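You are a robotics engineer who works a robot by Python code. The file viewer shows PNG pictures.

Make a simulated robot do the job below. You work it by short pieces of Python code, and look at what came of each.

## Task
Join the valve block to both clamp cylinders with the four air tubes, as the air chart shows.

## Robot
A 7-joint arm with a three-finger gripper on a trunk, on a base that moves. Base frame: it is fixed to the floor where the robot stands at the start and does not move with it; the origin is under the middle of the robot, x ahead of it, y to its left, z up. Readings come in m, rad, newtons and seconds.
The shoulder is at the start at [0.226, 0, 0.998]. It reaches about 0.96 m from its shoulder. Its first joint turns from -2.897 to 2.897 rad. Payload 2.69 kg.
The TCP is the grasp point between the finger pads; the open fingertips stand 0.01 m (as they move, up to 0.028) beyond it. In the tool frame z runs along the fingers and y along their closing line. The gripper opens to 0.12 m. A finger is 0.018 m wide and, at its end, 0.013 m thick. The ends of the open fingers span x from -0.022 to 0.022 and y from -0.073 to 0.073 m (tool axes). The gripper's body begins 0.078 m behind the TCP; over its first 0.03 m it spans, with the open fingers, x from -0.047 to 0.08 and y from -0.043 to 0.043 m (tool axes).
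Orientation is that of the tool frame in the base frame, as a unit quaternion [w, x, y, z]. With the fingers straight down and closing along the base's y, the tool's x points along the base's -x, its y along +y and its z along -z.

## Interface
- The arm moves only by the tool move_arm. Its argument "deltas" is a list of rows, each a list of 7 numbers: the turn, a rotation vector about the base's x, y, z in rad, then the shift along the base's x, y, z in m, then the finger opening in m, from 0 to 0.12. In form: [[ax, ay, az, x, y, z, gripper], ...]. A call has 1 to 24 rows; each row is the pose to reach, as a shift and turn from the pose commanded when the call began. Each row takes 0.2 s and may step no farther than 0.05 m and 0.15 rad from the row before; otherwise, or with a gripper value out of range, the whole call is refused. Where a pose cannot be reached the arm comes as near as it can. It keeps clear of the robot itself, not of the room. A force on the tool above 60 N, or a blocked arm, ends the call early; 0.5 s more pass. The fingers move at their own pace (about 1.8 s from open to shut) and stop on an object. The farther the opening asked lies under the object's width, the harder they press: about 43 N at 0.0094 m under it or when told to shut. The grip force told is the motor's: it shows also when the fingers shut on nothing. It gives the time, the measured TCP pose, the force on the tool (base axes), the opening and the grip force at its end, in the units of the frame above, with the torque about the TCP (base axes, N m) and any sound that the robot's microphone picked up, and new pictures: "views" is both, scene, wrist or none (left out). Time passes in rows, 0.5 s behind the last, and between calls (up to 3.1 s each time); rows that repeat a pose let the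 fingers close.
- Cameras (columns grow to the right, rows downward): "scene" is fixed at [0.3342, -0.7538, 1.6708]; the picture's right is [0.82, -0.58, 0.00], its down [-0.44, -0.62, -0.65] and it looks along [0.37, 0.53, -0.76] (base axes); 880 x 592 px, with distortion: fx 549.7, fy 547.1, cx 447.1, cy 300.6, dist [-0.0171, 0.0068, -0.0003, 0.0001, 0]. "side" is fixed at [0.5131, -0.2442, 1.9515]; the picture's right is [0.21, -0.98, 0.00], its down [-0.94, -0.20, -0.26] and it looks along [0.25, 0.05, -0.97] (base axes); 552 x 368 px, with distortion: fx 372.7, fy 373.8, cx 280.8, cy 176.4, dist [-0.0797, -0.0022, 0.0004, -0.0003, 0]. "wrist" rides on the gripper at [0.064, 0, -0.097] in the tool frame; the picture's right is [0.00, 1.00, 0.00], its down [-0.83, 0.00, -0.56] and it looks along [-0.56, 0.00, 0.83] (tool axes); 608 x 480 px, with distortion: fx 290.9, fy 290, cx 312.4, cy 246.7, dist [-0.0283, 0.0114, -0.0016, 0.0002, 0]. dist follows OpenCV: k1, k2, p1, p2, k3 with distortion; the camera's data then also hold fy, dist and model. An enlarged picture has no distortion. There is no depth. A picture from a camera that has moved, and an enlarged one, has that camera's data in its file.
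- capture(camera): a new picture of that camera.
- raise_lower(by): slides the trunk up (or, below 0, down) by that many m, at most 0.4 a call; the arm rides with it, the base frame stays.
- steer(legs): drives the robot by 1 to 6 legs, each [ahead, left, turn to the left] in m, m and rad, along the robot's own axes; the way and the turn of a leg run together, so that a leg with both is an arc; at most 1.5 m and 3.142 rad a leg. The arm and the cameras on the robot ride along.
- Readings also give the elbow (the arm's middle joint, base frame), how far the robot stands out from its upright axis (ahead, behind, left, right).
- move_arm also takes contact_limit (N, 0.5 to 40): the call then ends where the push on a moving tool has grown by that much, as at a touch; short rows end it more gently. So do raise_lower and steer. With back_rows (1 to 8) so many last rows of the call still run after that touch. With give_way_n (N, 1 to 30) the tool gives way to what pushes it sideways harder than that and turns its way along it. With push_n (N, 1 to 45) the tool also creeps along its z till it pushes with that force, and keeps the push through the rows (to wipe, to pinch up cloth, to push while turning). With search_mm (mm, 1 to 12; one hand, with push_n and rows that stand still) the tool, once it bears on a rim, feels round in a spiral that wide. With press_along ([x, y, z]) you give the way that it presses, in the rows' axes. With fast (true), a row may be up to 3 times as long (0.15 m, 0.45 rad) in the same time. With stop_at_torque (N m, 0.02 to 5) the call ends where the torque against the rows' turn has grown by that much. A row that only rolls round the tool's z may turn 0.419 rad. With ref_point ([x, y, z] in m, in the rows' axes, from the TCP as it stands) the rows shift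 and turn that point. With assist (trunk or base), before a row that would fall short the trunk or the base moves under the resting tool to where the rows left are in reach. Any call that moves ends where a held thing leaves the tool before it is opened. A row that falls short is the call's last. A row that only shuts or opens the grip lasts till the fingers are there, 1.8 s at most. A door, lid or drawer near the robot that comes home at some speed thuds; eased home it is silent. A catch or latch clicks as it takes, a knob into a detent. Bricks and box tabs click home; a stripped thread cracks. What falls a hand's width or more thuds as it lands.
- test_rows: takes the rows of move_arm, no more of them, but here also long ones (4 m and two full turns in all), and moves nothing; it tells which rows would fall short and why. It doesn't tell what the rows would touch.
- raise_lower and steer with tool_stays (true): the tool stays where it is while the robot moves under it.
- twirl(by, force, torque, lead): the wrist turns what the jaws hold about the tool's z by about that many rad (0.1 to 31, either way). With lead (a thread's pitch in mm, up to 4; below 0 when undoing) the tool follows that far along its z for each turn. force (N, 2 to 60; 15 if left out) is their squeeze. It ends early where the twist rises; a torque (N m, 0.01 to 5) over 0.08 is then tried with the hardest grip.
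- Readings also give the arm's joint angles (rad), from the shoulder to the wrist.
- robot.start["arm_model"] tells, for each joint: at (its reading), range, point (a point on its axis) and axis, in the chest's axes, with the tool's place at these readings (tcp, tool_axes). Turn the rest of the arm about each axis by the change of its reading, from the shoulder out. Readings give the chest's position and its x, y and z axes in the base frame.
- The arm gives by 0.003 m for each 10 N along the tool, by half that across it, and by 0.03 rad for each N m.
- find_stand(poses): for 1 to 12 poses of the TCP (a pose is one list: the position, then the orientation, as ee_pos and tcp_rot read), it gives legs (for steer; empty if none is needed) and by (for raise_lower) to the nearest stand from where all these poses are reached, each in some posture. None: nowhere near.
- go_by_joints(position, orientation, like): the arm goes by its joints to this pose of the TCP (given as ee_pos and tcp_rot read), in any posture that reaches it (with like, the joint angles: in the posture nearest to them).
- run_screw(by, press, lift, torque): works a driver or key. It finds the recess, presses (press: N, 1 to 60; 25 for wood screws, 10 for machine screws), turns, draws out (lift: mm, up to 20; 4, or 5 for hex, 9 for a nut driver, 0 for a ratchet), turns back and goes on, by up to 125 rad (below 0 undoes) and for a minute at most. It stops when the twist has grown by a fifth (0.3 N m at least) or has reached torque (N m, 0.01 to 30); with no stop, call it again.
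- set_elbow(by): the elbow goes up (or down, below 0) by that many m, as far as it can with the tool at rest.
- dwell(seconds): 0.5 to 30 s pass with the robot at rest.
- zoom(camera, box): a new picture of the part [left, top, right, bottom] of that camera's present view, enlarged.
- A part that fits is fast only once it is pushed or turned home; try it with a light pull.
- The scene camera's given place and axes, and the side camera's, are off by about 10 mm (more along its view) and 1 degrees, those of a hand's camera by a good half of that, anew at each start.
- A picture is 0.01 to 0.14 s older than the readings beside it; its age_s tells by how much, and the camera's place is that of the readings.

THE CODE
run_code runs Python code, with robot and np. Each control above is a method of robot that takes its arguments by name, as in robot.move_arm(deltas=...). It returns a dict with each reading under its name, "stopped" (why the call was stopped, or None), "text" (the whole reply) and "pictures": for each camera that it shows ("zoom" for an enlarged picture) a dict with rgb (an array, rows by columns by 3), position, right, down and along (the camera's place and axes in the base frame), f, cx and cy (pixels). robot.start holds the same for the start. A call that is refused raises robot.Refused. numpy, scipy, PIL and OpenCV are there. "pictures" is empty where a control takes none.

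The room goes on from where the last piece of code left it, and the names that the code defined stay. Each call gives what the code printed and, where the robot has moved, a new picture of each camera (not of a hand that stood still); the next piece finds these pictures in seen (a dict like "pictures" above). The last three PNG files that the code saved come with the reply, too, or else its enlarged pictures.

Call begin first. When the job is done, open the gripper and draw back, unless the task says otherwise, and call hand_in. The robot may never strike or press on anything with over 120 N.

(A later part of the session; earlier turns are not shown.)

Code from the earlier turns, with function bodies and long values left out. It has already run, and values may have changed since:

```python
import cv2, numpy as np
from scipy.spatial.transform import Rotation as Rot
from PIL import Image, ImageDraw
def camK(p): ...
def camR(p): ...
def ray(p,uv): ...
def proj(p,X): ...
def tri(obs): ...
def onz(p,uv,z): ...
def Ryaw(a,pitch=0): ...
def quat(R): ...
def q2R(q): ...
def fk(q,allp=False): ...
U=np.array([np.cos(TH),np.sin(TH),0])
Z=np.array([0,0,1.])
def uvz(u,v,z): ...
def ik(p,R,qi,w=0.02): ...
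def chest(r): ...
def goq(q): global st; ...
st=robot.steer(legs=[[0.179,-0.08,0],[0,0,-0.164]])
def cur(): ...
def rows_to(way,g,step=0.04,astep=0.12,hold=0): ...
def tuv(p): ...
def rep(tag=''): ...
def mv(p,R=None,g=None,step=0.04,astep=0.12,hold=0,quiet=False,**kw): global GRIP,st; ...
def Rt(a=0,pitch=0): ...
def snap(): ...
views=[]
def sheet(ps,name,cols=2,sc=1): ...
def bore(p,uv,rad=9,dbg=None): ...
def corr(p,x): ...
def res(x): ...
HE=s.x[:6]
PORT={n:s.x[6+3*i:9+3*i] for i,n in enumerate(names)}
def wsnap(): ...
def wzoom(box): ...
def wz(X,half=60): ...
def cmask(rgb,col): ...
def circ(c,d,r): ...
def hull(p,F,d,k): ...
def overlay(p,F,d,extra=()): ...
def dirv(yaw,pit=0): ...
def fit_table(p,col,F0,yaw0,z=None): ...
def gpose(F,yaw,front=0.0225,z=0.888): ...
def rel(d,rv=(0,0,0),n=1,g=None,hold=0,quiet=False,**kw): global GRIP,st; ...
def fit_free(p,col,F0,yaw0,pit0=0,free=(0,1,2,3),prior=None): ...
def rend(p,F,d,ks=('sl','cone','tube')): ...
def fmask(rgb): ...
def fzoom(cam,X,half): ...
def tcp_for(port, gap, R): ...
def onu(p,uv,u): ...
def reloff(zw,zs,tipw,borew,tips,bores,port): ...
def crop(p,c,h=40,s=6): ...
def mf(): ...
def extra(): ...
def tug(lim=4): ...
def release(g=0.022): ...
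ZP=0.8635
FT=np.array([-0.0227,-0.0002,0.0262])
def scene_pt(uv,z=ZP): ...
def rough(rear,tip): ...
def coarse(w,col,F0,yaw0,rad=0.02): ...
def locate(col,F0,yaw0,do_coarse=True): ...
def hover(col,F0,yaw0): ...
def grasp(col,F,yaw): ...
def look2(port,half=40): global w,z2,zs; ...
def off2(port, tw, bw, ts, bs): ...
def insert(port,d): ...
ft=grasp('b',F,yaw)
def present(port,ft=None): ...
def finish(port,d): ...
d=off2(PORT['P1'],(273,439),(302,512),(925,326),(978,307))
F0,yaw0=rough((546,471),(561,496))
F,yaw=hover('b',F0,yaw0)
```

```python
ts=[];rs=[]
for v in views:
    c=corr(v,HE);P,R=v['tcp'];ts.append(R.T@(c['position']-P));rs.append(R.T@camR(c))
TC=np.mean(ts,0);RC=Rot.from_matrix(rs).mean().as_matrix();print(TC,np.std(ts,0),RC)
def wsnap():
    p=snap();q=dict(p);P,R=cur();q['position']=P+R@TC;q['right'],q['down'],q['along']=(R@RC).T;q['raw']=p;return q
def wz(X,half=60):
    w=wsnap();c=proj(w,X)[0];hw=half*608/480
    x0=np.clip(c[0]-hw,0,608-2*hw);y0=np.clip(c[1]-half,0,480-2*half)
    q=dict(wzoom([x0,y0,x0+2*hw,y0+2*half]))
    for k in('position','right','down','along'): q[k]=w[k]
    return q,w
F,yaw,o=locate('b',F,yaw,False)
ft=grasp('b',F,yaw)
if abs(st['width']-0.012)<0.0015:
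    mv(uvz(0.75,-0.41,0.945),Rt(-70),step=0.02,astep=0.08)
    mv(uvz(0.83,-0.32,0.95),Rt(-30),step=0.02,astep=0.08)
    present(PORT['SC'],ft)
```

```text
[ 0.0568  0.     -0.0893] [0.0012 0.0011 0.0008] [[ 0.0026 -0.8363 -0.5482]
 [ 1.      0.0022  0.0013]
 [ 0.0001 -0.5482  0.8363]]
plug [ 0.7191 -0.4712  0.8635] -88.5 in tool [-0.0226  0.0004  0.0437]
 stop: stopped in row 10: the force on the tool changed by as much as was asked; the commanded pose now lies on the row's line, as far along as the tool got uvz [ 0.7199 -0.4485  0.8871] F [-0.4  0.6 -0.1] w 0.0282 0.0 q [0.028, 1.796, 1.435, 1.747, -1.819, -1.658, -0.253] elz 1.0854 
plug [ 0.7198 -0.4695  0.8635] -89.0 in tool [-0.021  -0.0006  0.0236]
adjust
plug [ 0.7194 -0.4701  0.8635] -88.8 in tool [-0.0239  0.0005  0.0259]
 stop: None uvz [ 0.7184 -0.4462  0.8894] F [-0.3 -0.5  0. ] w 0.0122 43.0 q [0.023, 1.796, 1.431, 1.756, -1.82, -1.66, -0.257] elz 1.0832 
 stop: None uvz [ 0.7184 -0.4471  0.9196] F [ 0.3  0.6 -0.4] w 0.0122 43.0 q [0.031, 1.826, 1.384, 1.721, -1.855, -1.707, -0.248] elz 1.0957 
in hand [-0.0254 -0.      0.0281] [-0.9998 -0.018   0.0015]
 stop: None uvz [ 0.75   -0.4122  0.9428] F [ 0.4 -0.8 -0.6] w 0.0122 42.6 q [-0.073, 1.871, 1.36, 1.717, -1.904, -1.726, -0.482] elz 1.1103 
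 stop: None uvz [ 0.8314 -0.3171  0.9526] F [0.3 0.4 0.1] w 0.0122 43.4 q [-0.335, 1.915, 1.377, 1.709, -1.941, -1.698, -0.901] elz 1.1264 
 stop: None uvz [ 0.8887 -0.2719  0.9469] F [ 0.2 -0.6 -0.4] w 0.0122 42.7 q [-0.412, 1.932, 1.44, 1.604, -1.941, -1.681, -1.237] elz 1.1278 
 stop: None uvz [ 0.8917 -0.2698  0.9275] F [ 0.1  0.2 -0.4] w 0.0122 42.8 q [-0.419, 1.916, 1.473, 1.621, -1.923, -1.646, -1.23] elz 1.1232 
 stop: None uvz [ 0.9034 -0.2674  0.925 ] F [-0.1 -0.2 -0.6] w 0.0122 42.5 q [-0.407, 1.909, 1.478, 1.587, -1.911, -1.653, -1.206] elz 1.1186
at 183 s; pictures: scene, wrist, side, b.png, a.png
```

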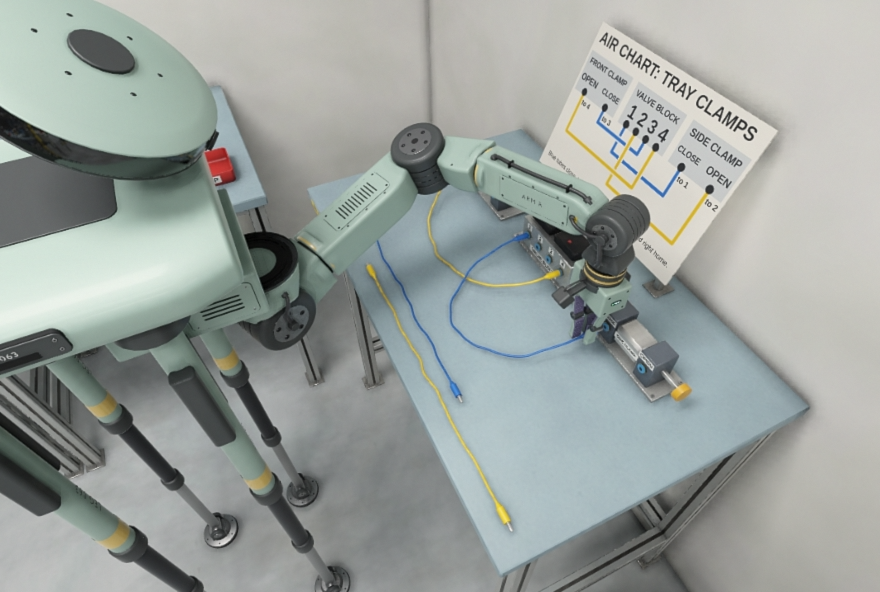

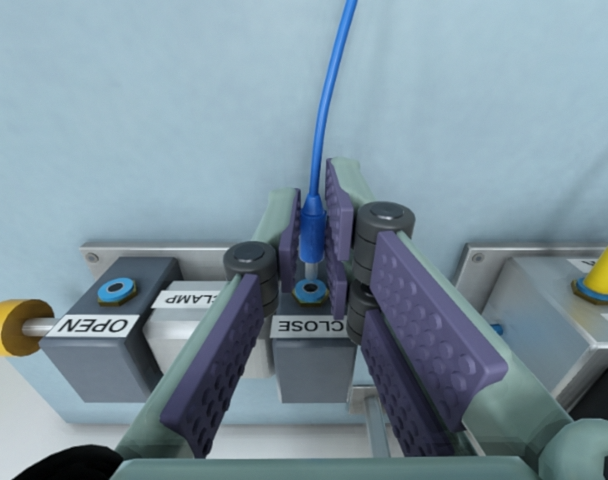

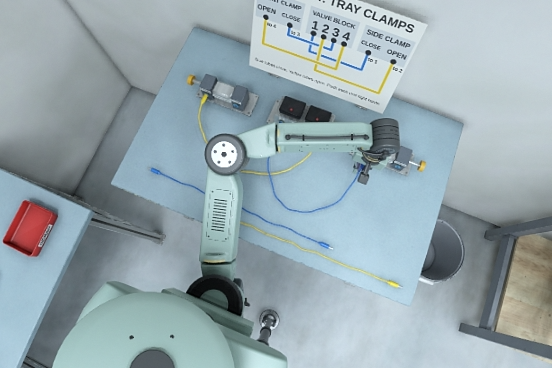

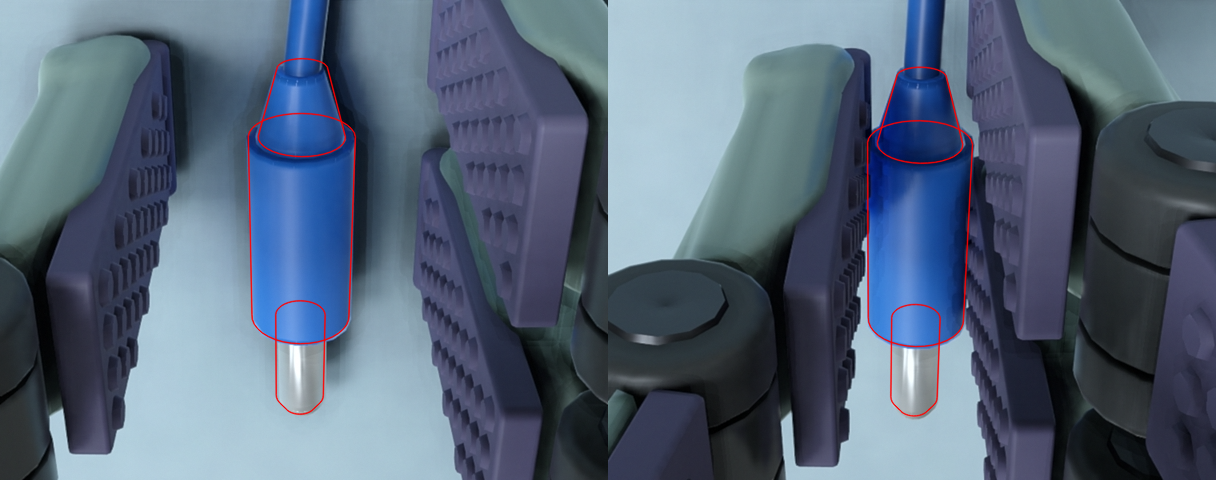

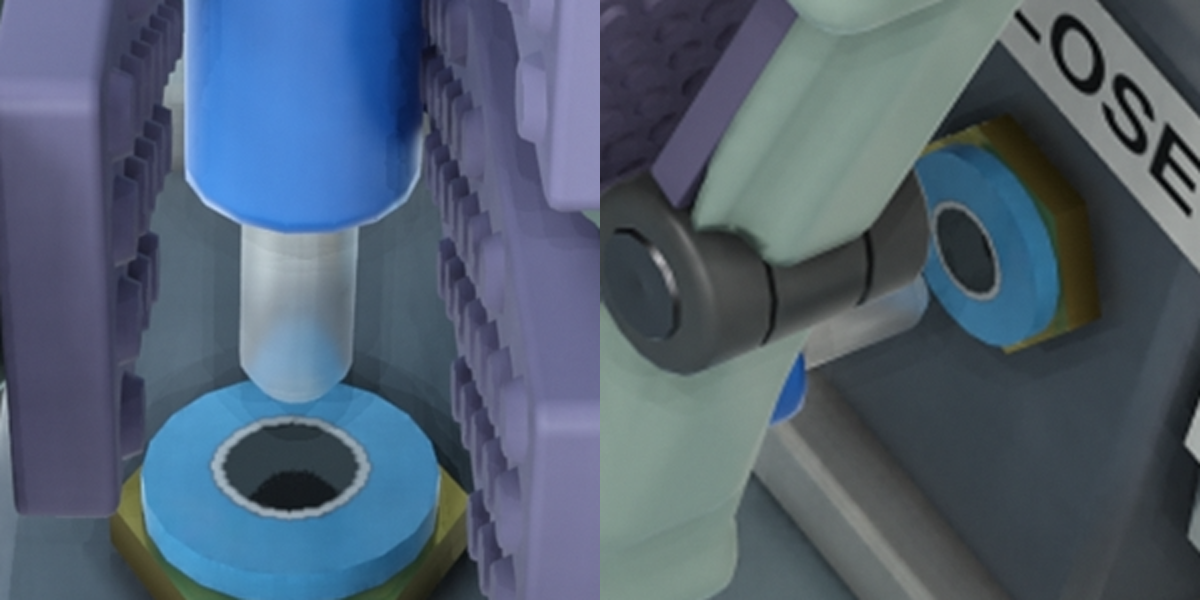

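```python
d=off2(PORT['SC'],(295,381),(291,468),(919,282),(966,250))
print(finish(PORT['SC'],d))
```

```text
B [ 0.9465 -0.2681  0.9008] T [ 0.9429 -0.2678  0.8982] B-T mm [ 3.623 -0.276  2.569] err [0.0002 0.0002] tip in tool [-0.0394 -0.0004  0.0269]
offset mm [ 3.623 -0.276  2.569]
entry depth 0.0063 [-2.9 -2.  -2.2] None []
  0.0067 [-3.6 -1.1 -0.3] None []
  0.0071 [-5.3 -0.3  0.2] None []
  0.0084 [-7.8  1.3 -0.8] None []
  0.0092 [-9.7 -0.4  1.4] None []
  0.0098 [-12.3   1.4   1.4] None []
  0.0119 [-9.8  0.8  0.8] None []
  0.014 [-10.   -0.4  -0.5] None ['heard: snap']
  0.0143 [-13.1   0.3   0.6] None []
relaxed [ 0.9211 -0.2683  0.9285] [-1.7 -2.1 -0.7]
  pull [ 0.921  -0.2683  0.9284] [ 1.3 -3.1 -1.4] []
  pull [ 0.921  -0.2683  0.9284] [ 2.2 -2.3 -1.7] []
  pull [ 0.9209 -0.2683  0.9283] [ 3.2 -2.8 -0.4] []
  pull [ 0.9198 -0.268   0.9273] [ 7.3 -3.  -0.2] []
back [ 0.9199 -0.2679  0.9275] [ 1.5 -1.9 -0.1] held
 stop: None uvz [ 0.9179 -0.2666  0.9765] F [ 0.2  0.4 -0.3] w 0.0216 0.1 q [-0.37, 1.97, 1.443, 1.45, -1.958, -1.73, -1.143] elz 1.1417 
True
at 203 s; pictures: scene, wrist, side, a.png
```

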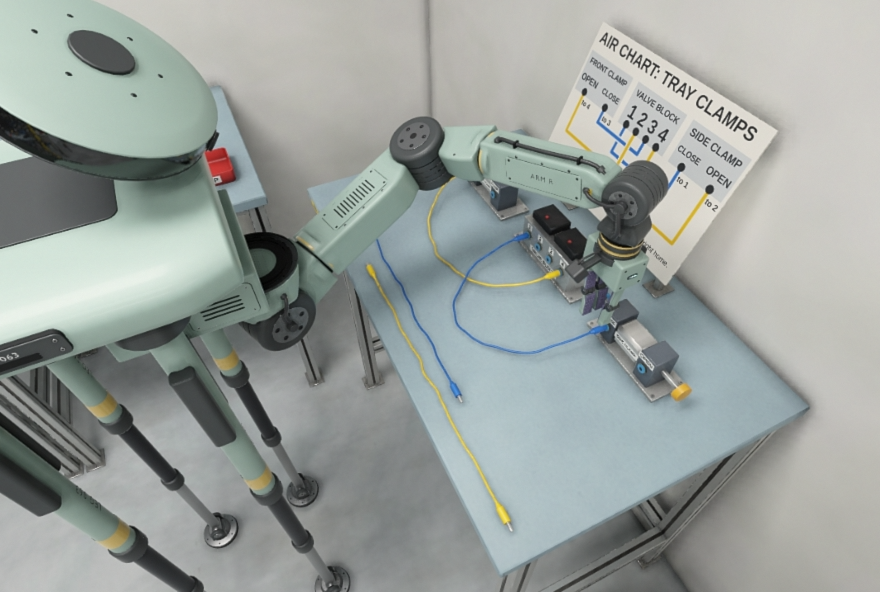

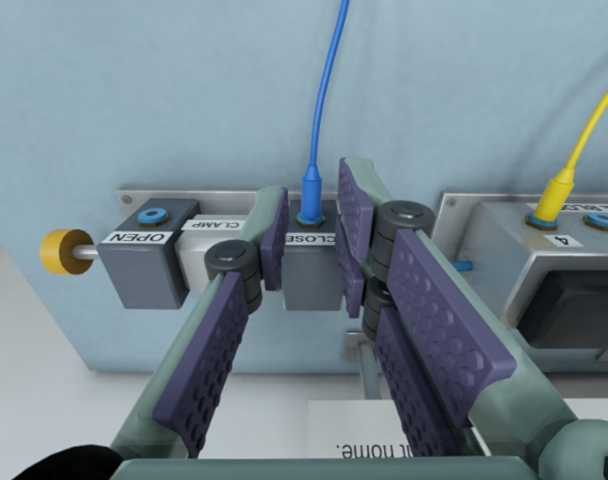

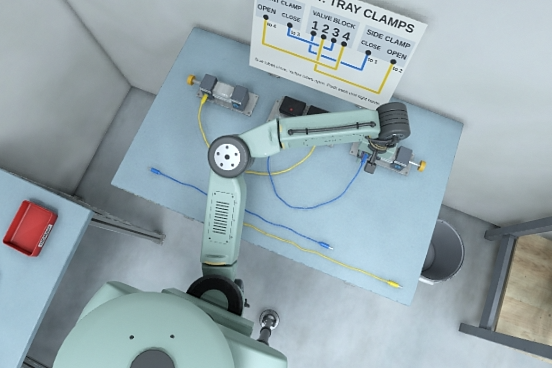

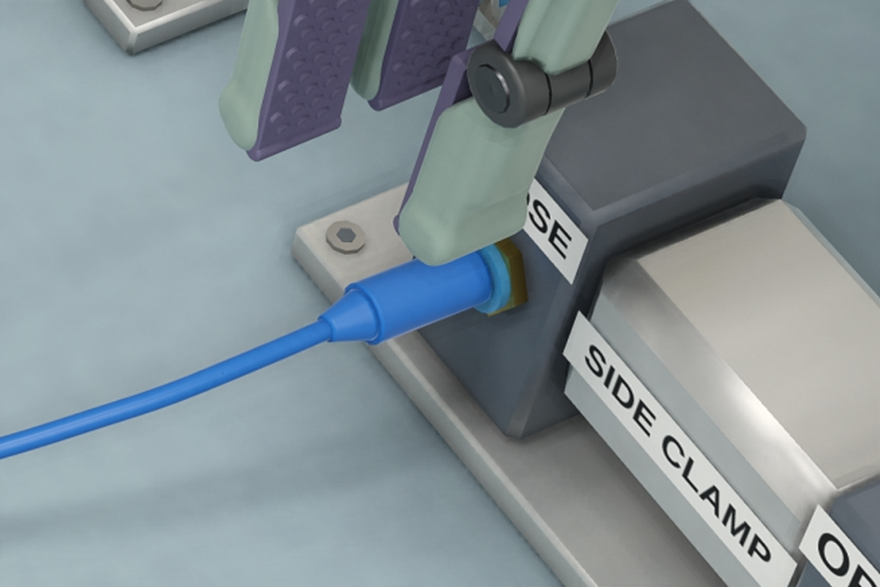

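```python
F0,yaw0=rough((450,381),(462,403));print(tuv(F0),yaw0)
mv(uvz(0.85,-0.25,0.99),Rt(-15))
mv(uvz(0.68,-0.22,0.97),Rt(-85))
F,yaw=hover('b',F0,yaw0)
```

```text
[ 0.6633 -0.2619  0.8635] -90.52447808133621
 stop: None uvz [ 0.8507 -0.2505  0.992 ] F [0.4 1.  0. ] w 0.0216 0.1 q [-0.496, 1.974, 1.312, 1.696, -2.011, -1.756, -1.025] elz 1.1492 
 stop: None uvz [ 0.6792 -0.2183  0.9692] F [-0.5  0.1  0.3] w 0.0216 0.0 q [-0.63, 1.838, 1.038, 2.253, -2.126, -1.782, -0.269] elz 1.1103 
 stop: None uvz [ 0.6658 -0.2404  0.9354] F [ 0.8  0.5 -0.1] w 0.0396 0.1 q [-0.546, 1.815, 1.122, 2.3, -2.058, -1.733, -0.269] elz 1.0966 
plug [ 0.6579 -0.2612  0.8635] -91.7 in tool [-0.0214 -0.0081  0.0717]
 stop: None uvz [ 0.6581 -0.2401  0.9047] F [ 0.3 -0.4  0.4] w 0.0276 0.1 q [-0.559, 1.772, 1.18, 2.368, -1.997, -1.682, -0.269] elz 1.0829 
plug [ 0.6585 -0.2616  0.8635] -91.9 in tool [-0.0212  0.0014  0.0413]
at 208 s; pictures: scene, wrist, side, a.png
```

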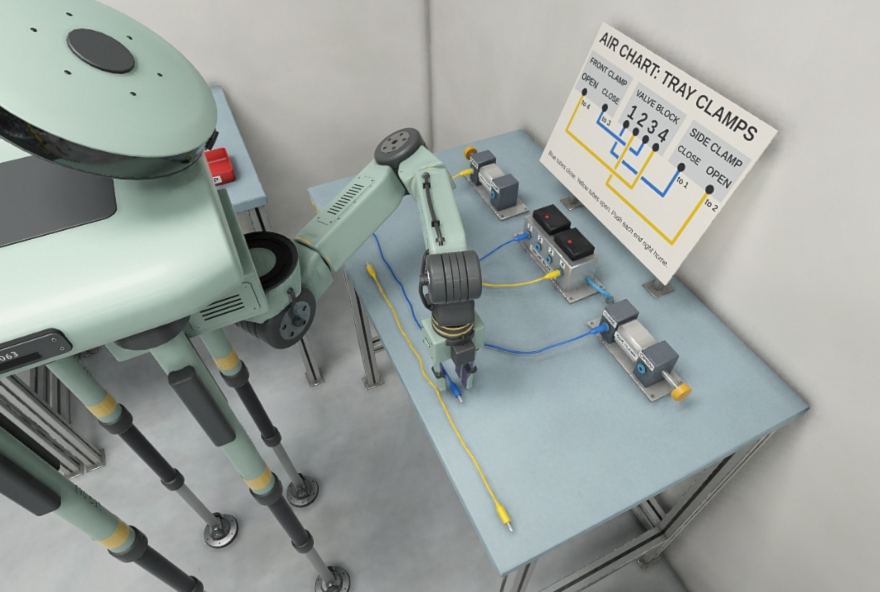

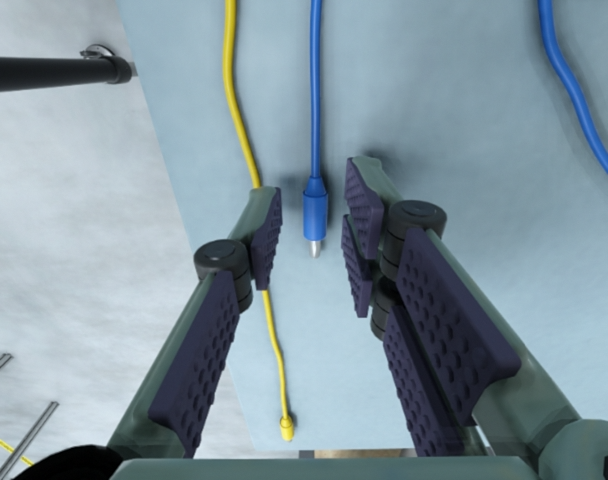

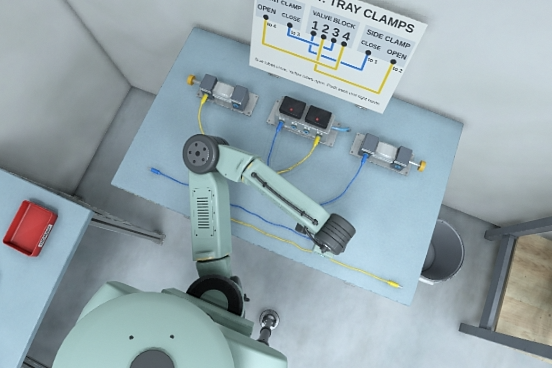

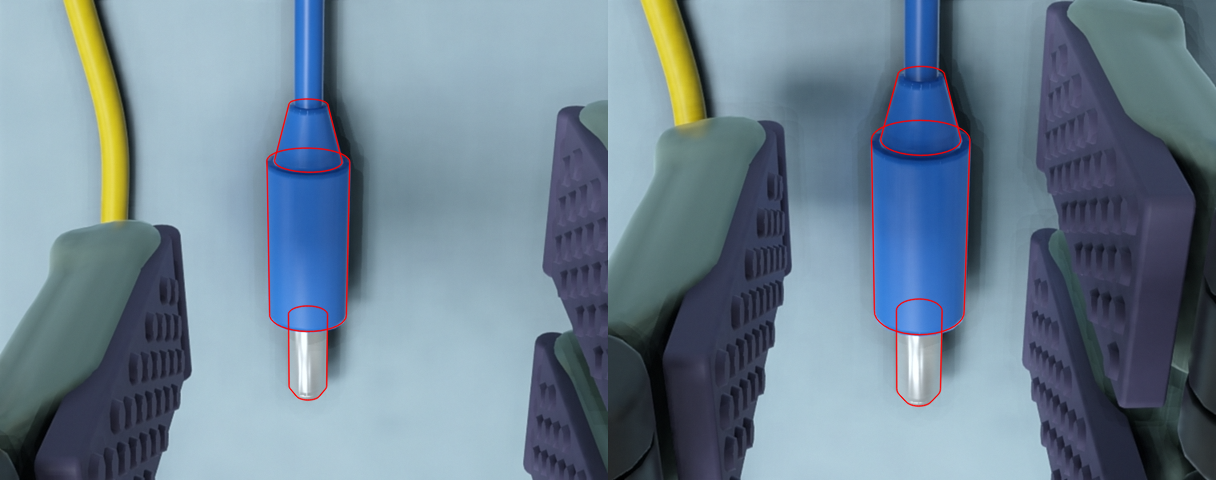

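```python
rel([0,0,0],g=0.020,hold=1,quiet=True)
F,yaw,o=locate('b',F,yaw,False)
ft=grasp('b',F,yaw)
if abs(st['width']-0.012)<0.0015:
    mv(uvz(0.68,-0.21,0.965),Rt(-80),step=0.02,astep=0.08)
    mv(uvz(0.81,-0.12,0.98),Rt(-35),step=0.02,astep=0.08)
    mv(uvz(0.87,-0.085,0.975),Rt(-5),step=0.02,astep=0.08)
    present(PORT['P3'],ft)
```

```text
plug [ 0.6585 -0.2617  0.8635] -91.9 in tool [-0.0213  0.0014  0.0414]
 stop: None uvz [ 0.658  -0.2374  0.8869] F [ 0.2 -0.2  0.9] w 0.0204 0.0 q [-0.564, 1.752, 1.218, 2.393, -1.953, -1.667, -0.272] elz 1.0741 
plug [ 0.6577 -0.2598  0.8635] -91.8 in tool [-0.0223  0.0005  0.0235]
 stop: None uvz [ 0.658  -0.2374  0.8869] F [-0.1 -0.8 -0.4] w 0.012 42.9 q [-0.562, 1.756, 1.22, 2.391, -1.953, -1.67, -0.276] elz 1.0778 
 stop: None uvz [ 0.6576 -0.2376  0.9182] F [ 0.  -0.3  0.5] w 0.012 42.9 q [-0.56, 1.801, 1.143, 2.353, -2.035, -1.7, -0.265] elz 1.0909 
in hand [-0.0253  0.0001  0.0274] [-0.9999 -0.0119 -0.0047]
 stop: None uvz [ 0.6801 -0.211   0.964 ] F [-0.3 -0.1  0.6] w 0.012 42.5 q [-0.661, 1.836, 1.04, 2.271, -2.122, -1.77, -0.337] elz 1.1089 
 stop: None uvz [ 0.8113 -0.1191  0.9823] F [ 0.   0.5 -0.7] w 0.012 42.6 q [-0.885, 1.888, 1.168, 1.977, -2.033, -1.794, -0.597] elz 1.1225 
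 stop: None uvz [ 0.8692 -0.0852  0.973 ] F [-0.1 -0.6 -0.9] w 0.012 42.4 q [-0.902, 1.925, 1.279, 1.824, -1.988, -1.747, -0.922] elz 1.1289 
 stop: None uvz [ 0.8846 -0.08    0.949 ] F [-0.2 -0.2 -0.4] w 0.012 42.8 q [-0.895, 1.901, 1.344, 1.799, -1.953, -1.703, -0.967] elz 1.1216 
 stop: None uvz [ 0.8906 -0.0799  0.9286] F [-0.4 -0.1  0.1] w 0.012 42.8 q [-0.883, 1.876, 1.375, 1.808, -1.913, -1.682, -0.97] elz 1.1122 
 stop: None uvz [ 0.9007 -0.0803  0.9299] F [ 1.3 -0.3  0.1] w 0.012 43.0 q [-0.867, 1.871, 1.379, 1.77, -1.909, -1.689, -0.951] elz 1.1133
at 224 s; pictures: scene, wrist, side, b.png, a.png
```

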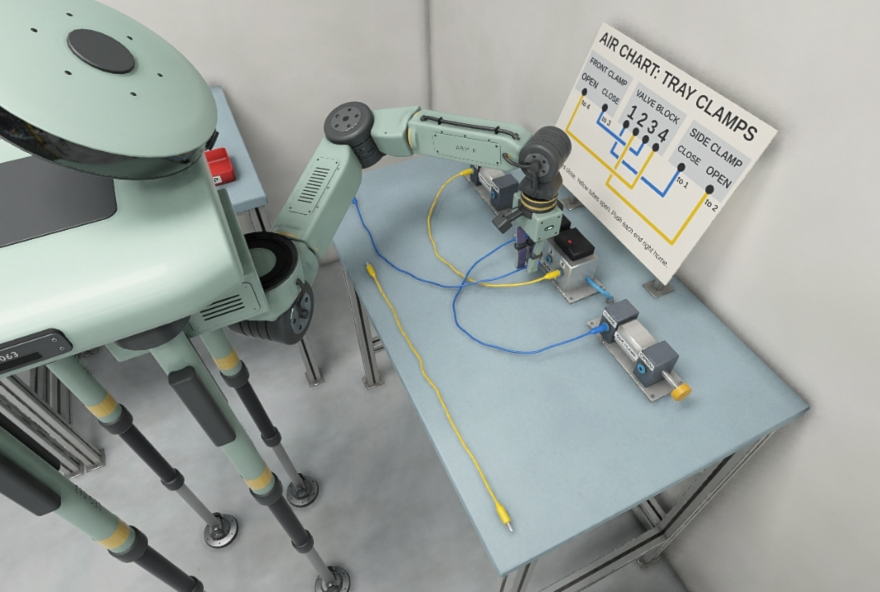

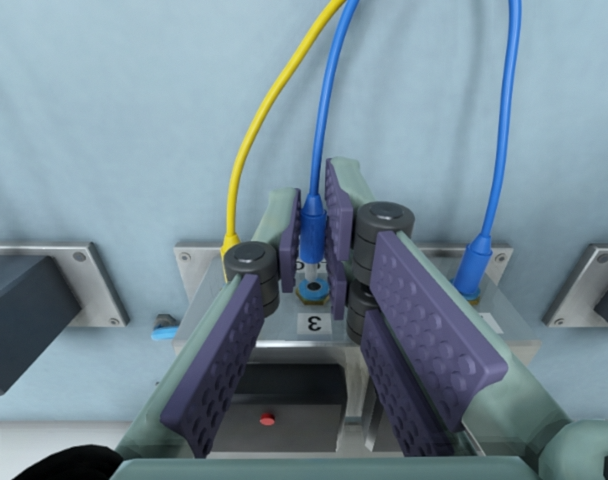

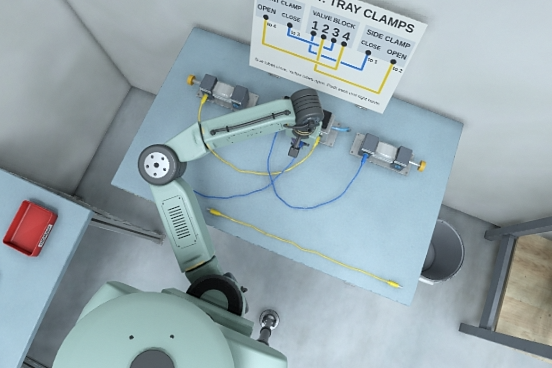

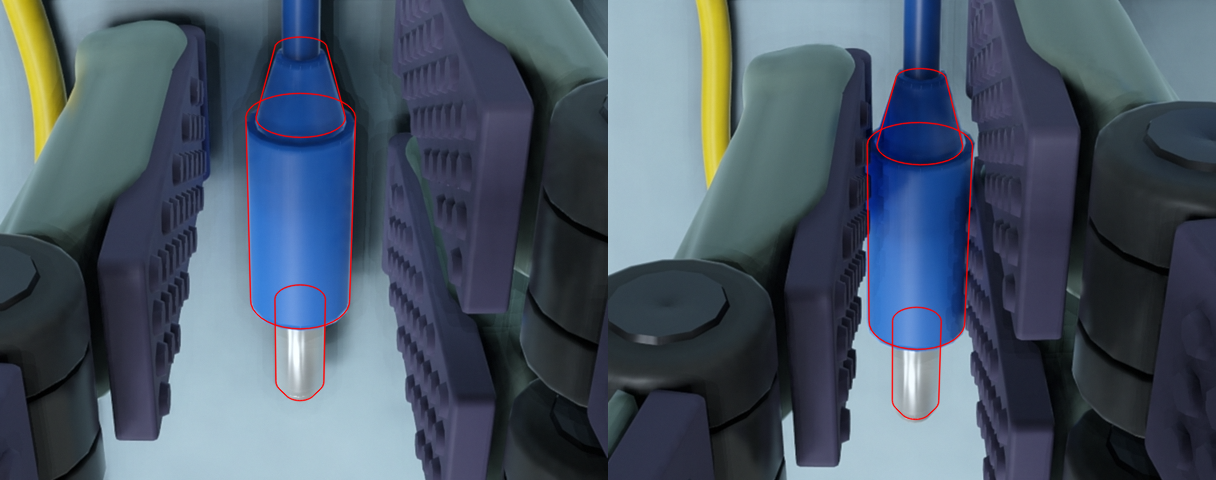

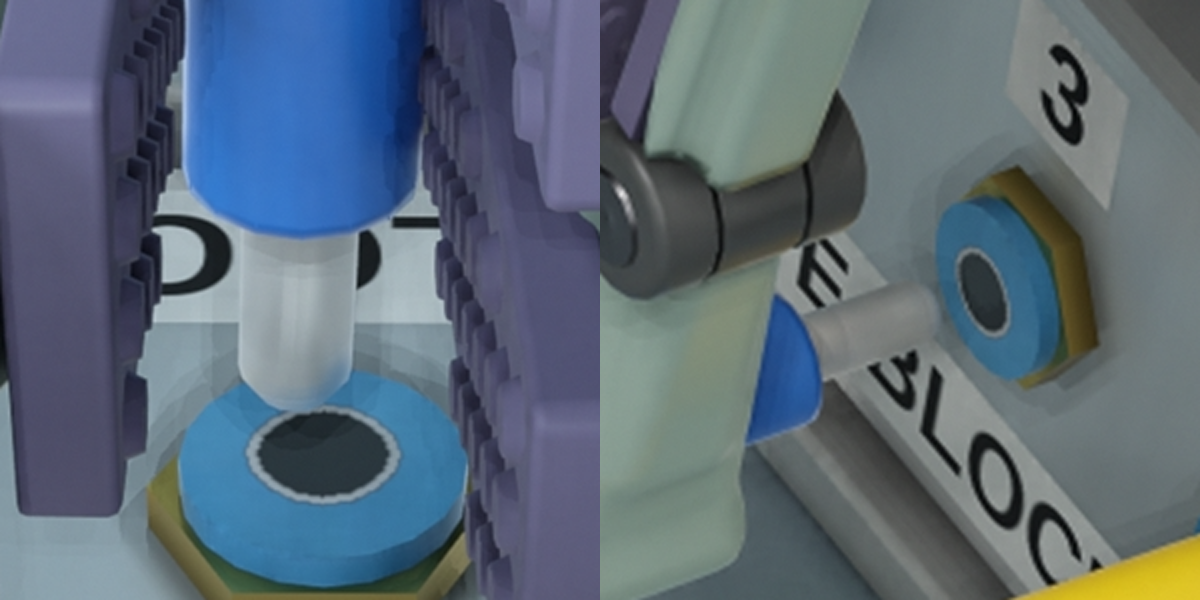

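```python
d=off2(PORT['P3'],(295,389),(323,455),(934,306),(983,292))
print(finish(PORT['P3'],d))
```

```text
B [ 0.9439 -0.0794  0.9041] T [ 0.9378 -0.0808  0.9062] B-T mm [ 6.1311  1.4618 -2.1299] err [0.0002 0.0002] tip in tool [-0.0372 -0.0004  0.0235]
offset mm [ 6.1311  1.4618 -2.1299]
entry depth 0.0063 [-4.9  0.9  0.6] None []
  0.0067 [-2.9  0.8 -1.5] None []
  0.0072 [-5.3  0.6  0.5] None []
  0.01 [-8.6  1.3  0.4] None []
  0.0102 [-11.1   0.4  -1.3] None []
  0.0105 [-12.6   0.4   0. ] None []
  0.012 [-10.   -0.4  -0.3] None []
  0.0138 [-10.5   0.1  -1.8] None ['heard: snap']
  0.0142 [-12.5   0.5  -2. ] None []
relaxed [ 0.9208 -0.0786  0.9276] [-4.7 -1.   0.3]
  pull [ 0.9207 -0.0786  0.9275] [-0.6 -0.2 -0.3] []
  pull [ 0.9206 -0.0786  0.9275] [ 2.8 -1.7 -2.2] []
  pull [ 0.9205 -0.0786  0.9274] [ 5.7 -0.8 -2.8] []
back [ 0.9206 -0.0785  0.9275] [ 2.5 -1.4 -2. ] held
 stop: None uvz [ 0.9185 -0.0795  0.9768] F [-0.3 -0.6  0. ] w 0.0226 0.0 q [-0.82, 1.929, 1.346, 1.634, -1.955, -1.756, -0.888] elz 1.1368 
True
at 244 s; pictures: scene, wrist, side, a.png
```

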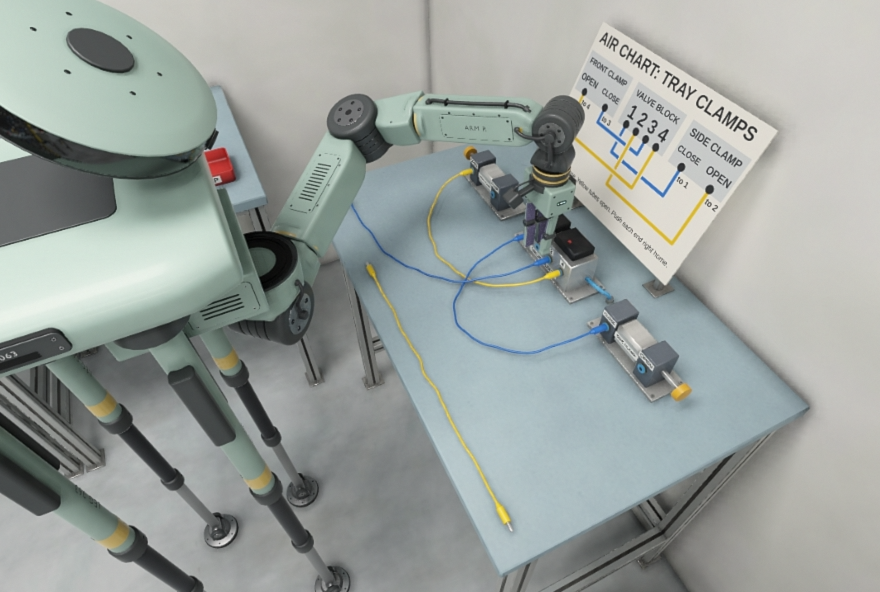

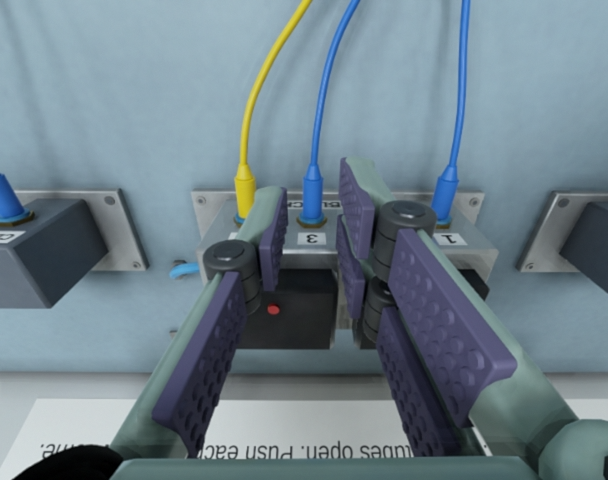

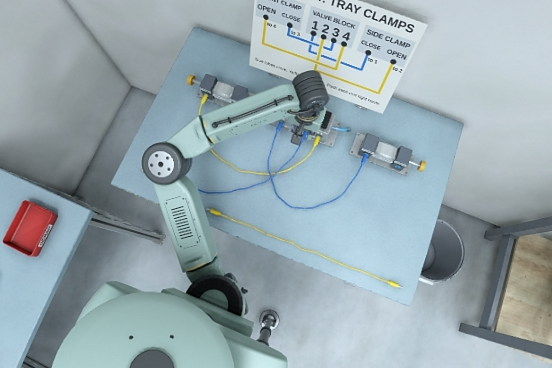

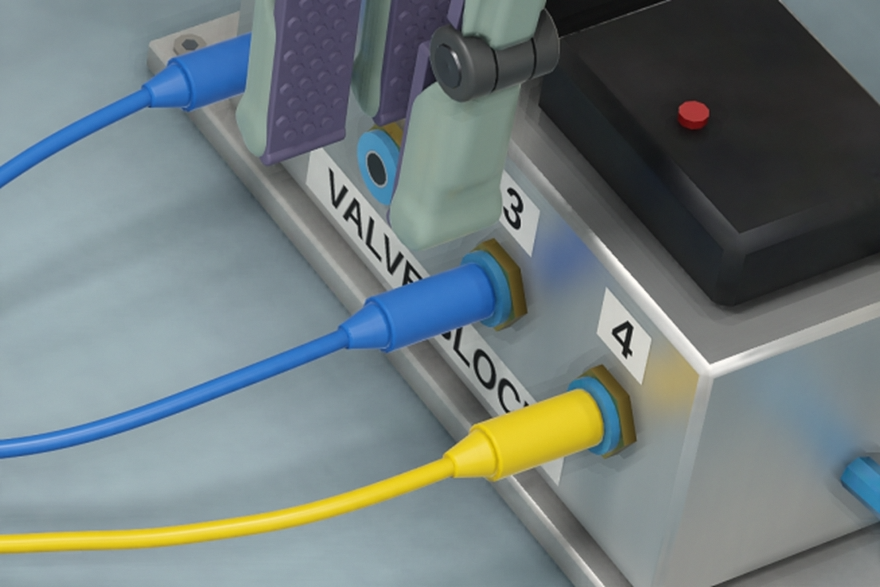

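```python
mv(uvz(0.84,0.0,0.99),Rt(10))
mv(uvz(0.69,0.28,0.97),Rt(85))
F,yaw=hover('b',uvz(0.677,0.32,ZP),90)
```

```text
stop: None uvz [ 0.8387 -0.0006  0.9892] F [-0.1 -1.  -1.3] w 0.0226 0.1 q [-1.15, 1.944, 1.216, 1.89, -2.04, -1.766, -1.025] elz 1.1428 
 stop: None uvz [0.6908 0.2822 0.9725] F [ 0.2  0.2 -0.3] w 0.0226 0.1 q [-1.909, 1.897, 1.232, 1.897, -2.002, -1.763, -1.569] elz 1.125 
 stop: None uvz [0.6744 0.2972 0.9354] F [0.  0.4 0.2] w 0.0404 0.1 q [-1.96, 1.857, 1.297, 1.95, -1.936, -1.709, -1.623] elz 1.1069 
plug [0.6601 0.3359 0.8635] 89.5 in tool [-0.0383  0.0142  0.0721]
 stop: None uvz [0.6634 0.3147 0.9036] F [ 0.6  0.6 -0.3] w 0.0281 0.1 q [-1.995, 1.801, 1.344, 1.965, -1.868, -1.686, -1.574] elz 1.087 
plug [0.6619 0.3364 0.8635] 89.4 in tool [-0.0215  0.0017  0.0402]
at 250 s; pictures: scene, wrist, side, a.png
```

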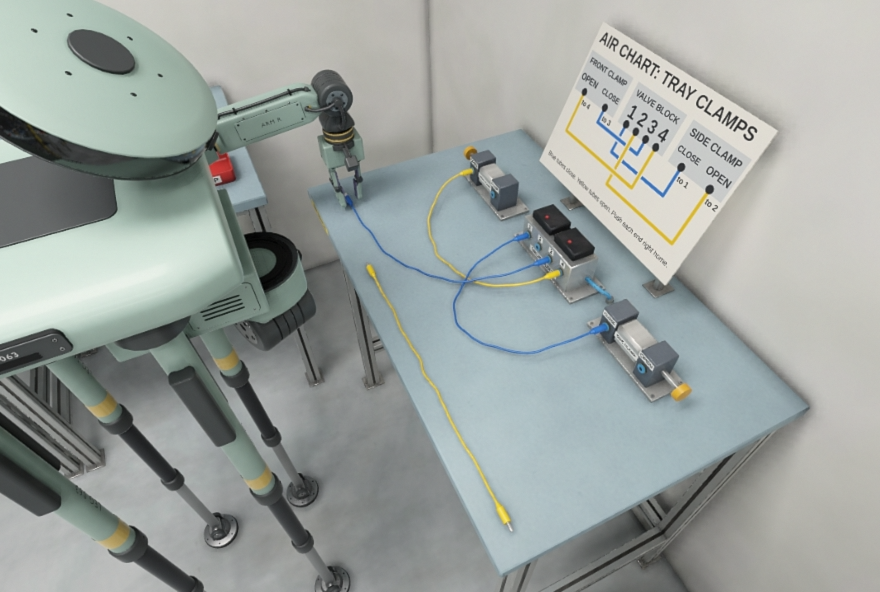

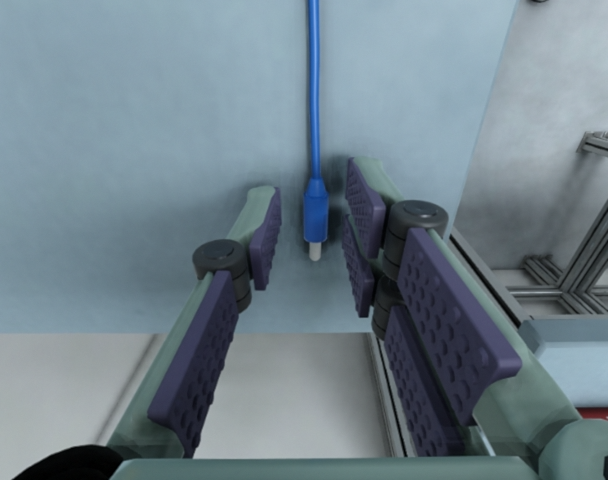

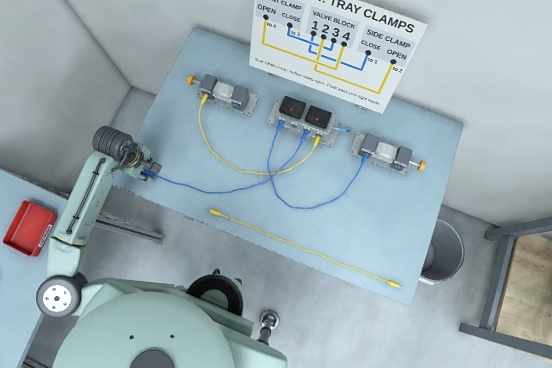

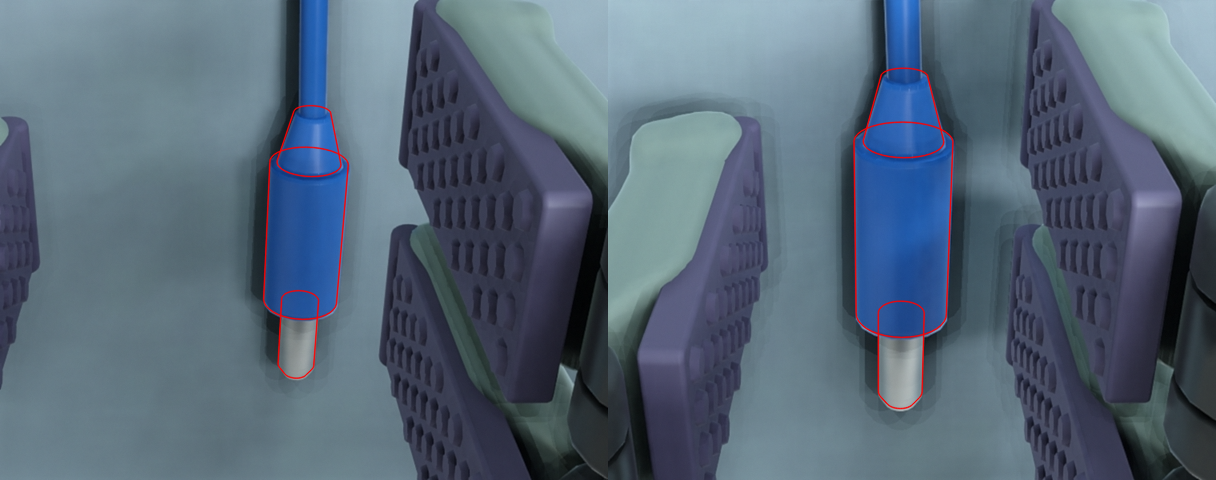

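```python
ft=grasp('b',F,yaw)
if abs(st['width']-0.012)<0.0015:
    mv(uvz(0.70,0.28,0.96),Rt(75),step=0.02,astep=0.08)
    mv(uvz(0.81,0.20,0.97),Rt(30),step=0.02,astep=0.08)
    mv(uvz(0.87,0.155,0.965),Rt(5),step=0.02,astep=0.08)
    present(PORT['FC'],ft)
```

```text
stop: None uvz [0.6605 0.3129 0.8891] F [-0.5 -0.1  1.6] w 0.0281 0.1 q [-2.005, 1.785, 1.368, 1.983, -1.855, -1.663, -1.564] elz 1.0806 
plug [0.6611 0.3357 0.8635] 89.5 in tool [-0.0231 -0.0003  0.0254]
 stop: None uvz [0.6605 0.3129 0.889 ] F [0.1 0.1 1.2] w 0.012 43.2 q [-2.005, 1.785, 1.368, 1.983, -1.855, -1.663, -1.564] elz 1.0806 
 stop: None uvz [0.6607 0.3126 0.917 ] F [-0.5 -0.2 -0.2] w 0.012 41.9 q [-2.0, 1.815, 1.314, 1.951, -1.901, -1.709, -1.557] elz 1.0912 
in hand [-0.0248  0.0002  0.0281] [-1.     -0.0068 -0.0041]
 stop: None uvz [0.7006 0.2806 0.9602] F [-0.   0.2 -0.3] w 0.012 43.4 q [-1.873, 1.866, 1.248, 1.901, -1.963, -1.77, -1.426] elz 1.113 
 stop: None uvz [0.8091 0.199  0.9715] F [ 0.2  0.4 -0.2] w 0.012 42.8 q [-1.504, 1.854, 1.251, 1.785, -1.927, -1.81, -0.89] elz 1.1067 
 stop: None uvz [0.8709 0.1547 0.9652] F [ 0.5 -0.  -0.8] w 0.012 42.5 q [-1.297, 1.826, 1.276, 1.676, -1.864, -1.822, -0.538] elz 1.0974 
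 stop: None uvz [0.8896 0.1498 0.9464] F [-0.8 -0.2  0.6] w 0.012 42.7 q [-1.244, 1.799, 1.307, 1.646, -1.82, -1.81, -0.459] elz 1.0885 
 stop: None uvz [0.8914 0.1483 0.9276] F [ 0.7  0.2 -1.2] w 0.012 42.3 q [-1.248, 1.775, 1.335, 1.66, -1.803, -1.782, -0.459] elz 1.0817 
 stop: None uvz [0.9019 0.1525 0.9299] F [-0.2 -0.  -0.8] w 0.012 43.1 q [-1.22, 1.777, 1.34, 1.614, -1.794, -1.787, -0.442] elz 1.0788
at 265 s; pictures: scene, wrist, side, b.png, a.png
```

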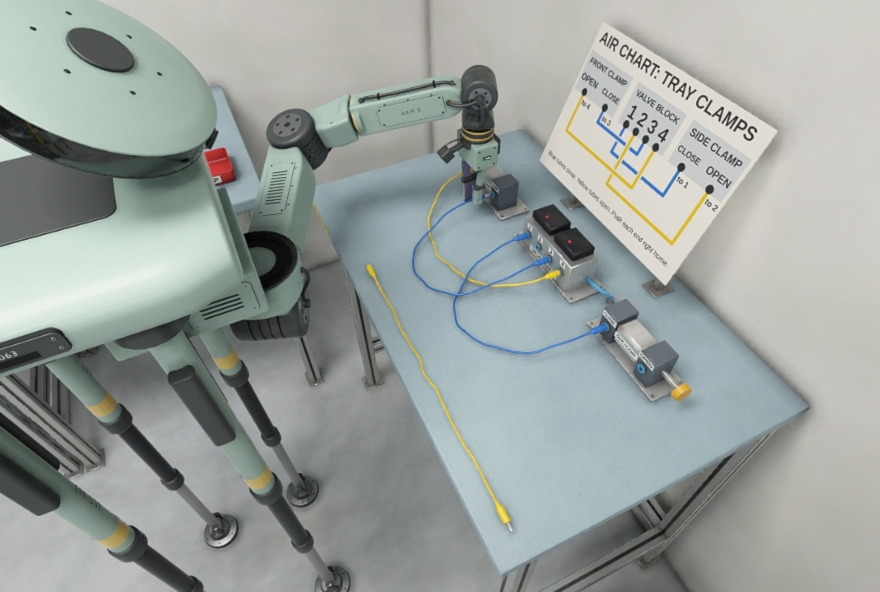

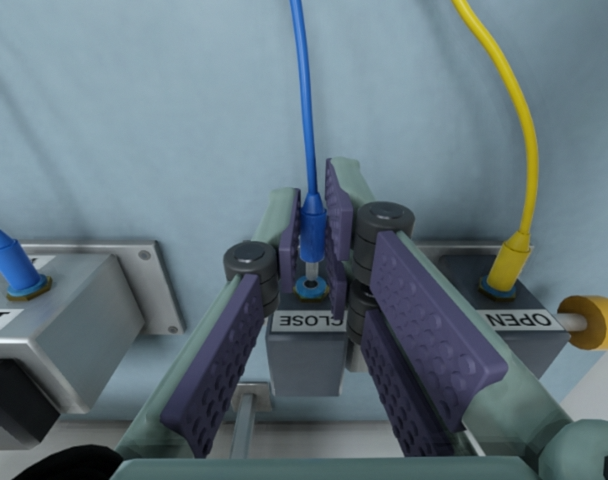

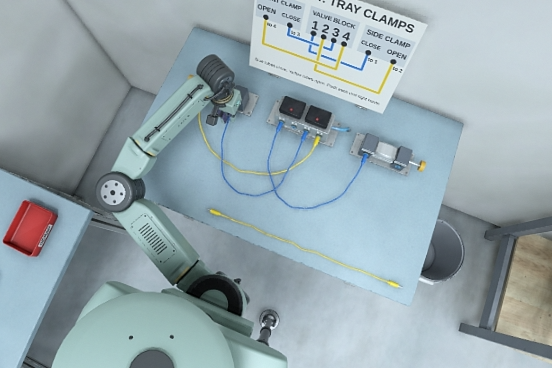

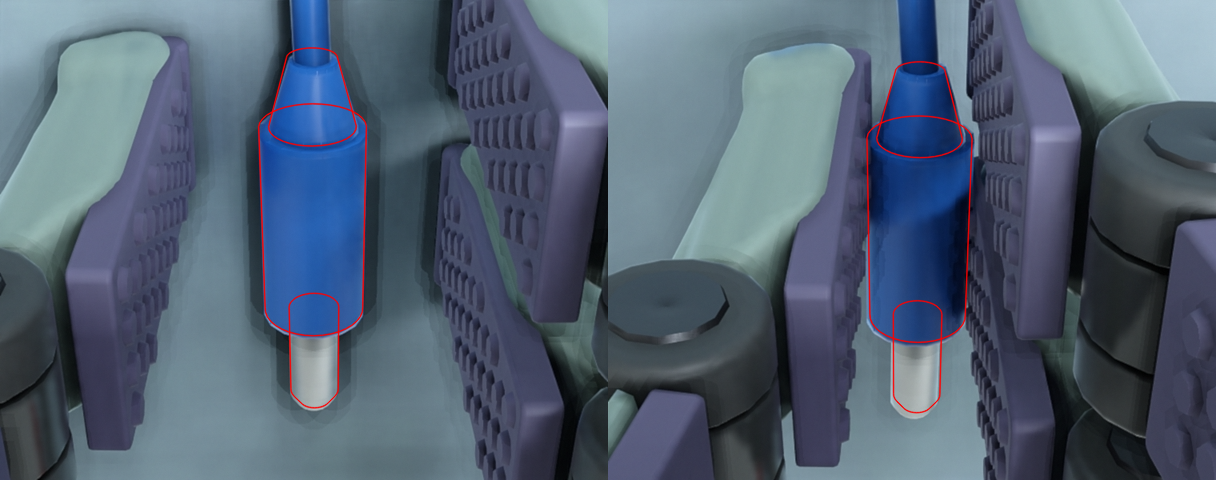

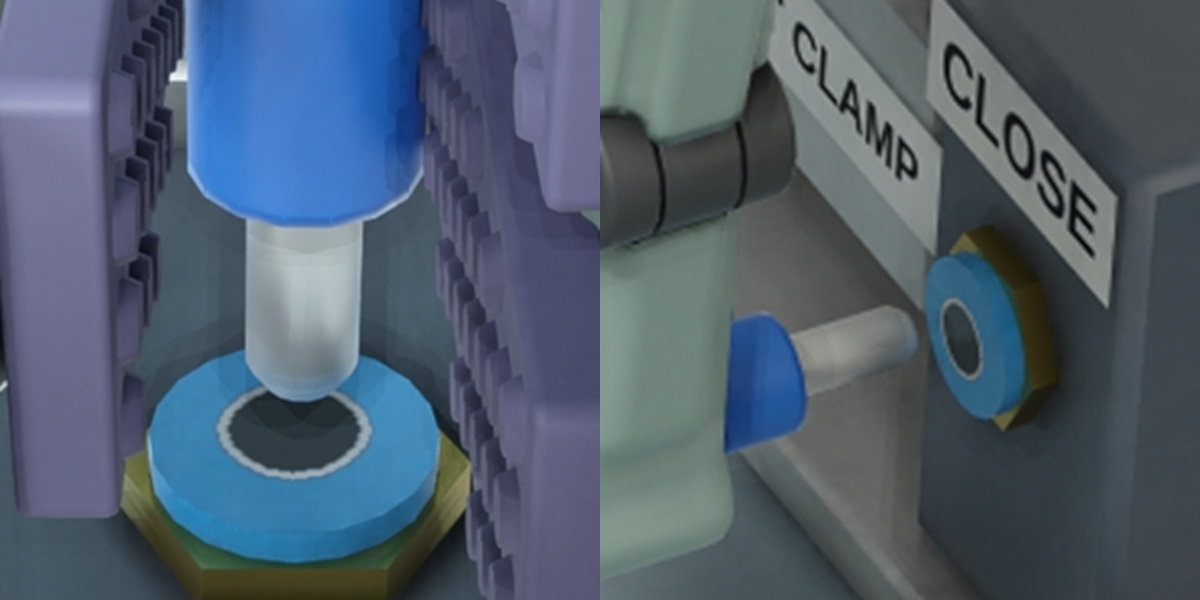

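```python
d=off2(PORT['FC'],(302,381),(295,429),(909,329),(961,339))
print(finish(PORT['FC'],d))
```

```text
B [0.9457 0.1519 0.9014] T [0.9401 0.1523 0.9042] B-T mm [ 5.5644 -0.4033 -2.7296] err [0.0001 0.0001] tip in tool [-0.0382 -0.0001  0.0257]
offset mm [ 5.5644 -0.4033 -2.7296]
entry depth 0.0064 [-3.   1.3  0. ] None []
  0.0075 [-4.1  1.9  1.7] None []
  0.0082 [-4.4  2.6  1.4] None []
  0.0102 [-8.2  1.   1.7] None []
  0.0099 [-11.1   1.3  -0.4] None []
  0.0104 [-12.7  -0.3  -0.3] None []
  0.0125 [-10.    0.2  -0.6] None []
  0.016 [-10.3  -0.1  -0.3] None ['heard: snap']
  0.016 [-13.5  -0.3  -0.2] None []
relaxed [0.9232 0.1502 0.9278] [-1.8 -0.1  1.5]
  pull [0.9232 0.1502 0.9278] [-0.4 -0.5  0.6] []
  pull [0.9231 0.1502 0.9277] [ 4.   0.5 -0.2] []
  pull [0.9231 0.1502 0.9277] [ 7.5  0.2 -2. ] []
back [0.9232 0.1502 0.9278] [ 0.1 -0.3  0.8] held
 stop: None uvz [0.9209 0.1521 0.9758] F [0.3 0.4 0.9] w 0.0224 0.1 q [-1.15, 1.852, 1.314, 1.471, -1.838, -1.845, -0.394] elz 1.106 
True
at 283 s; pictures: scene, wrist, side, a.png
```

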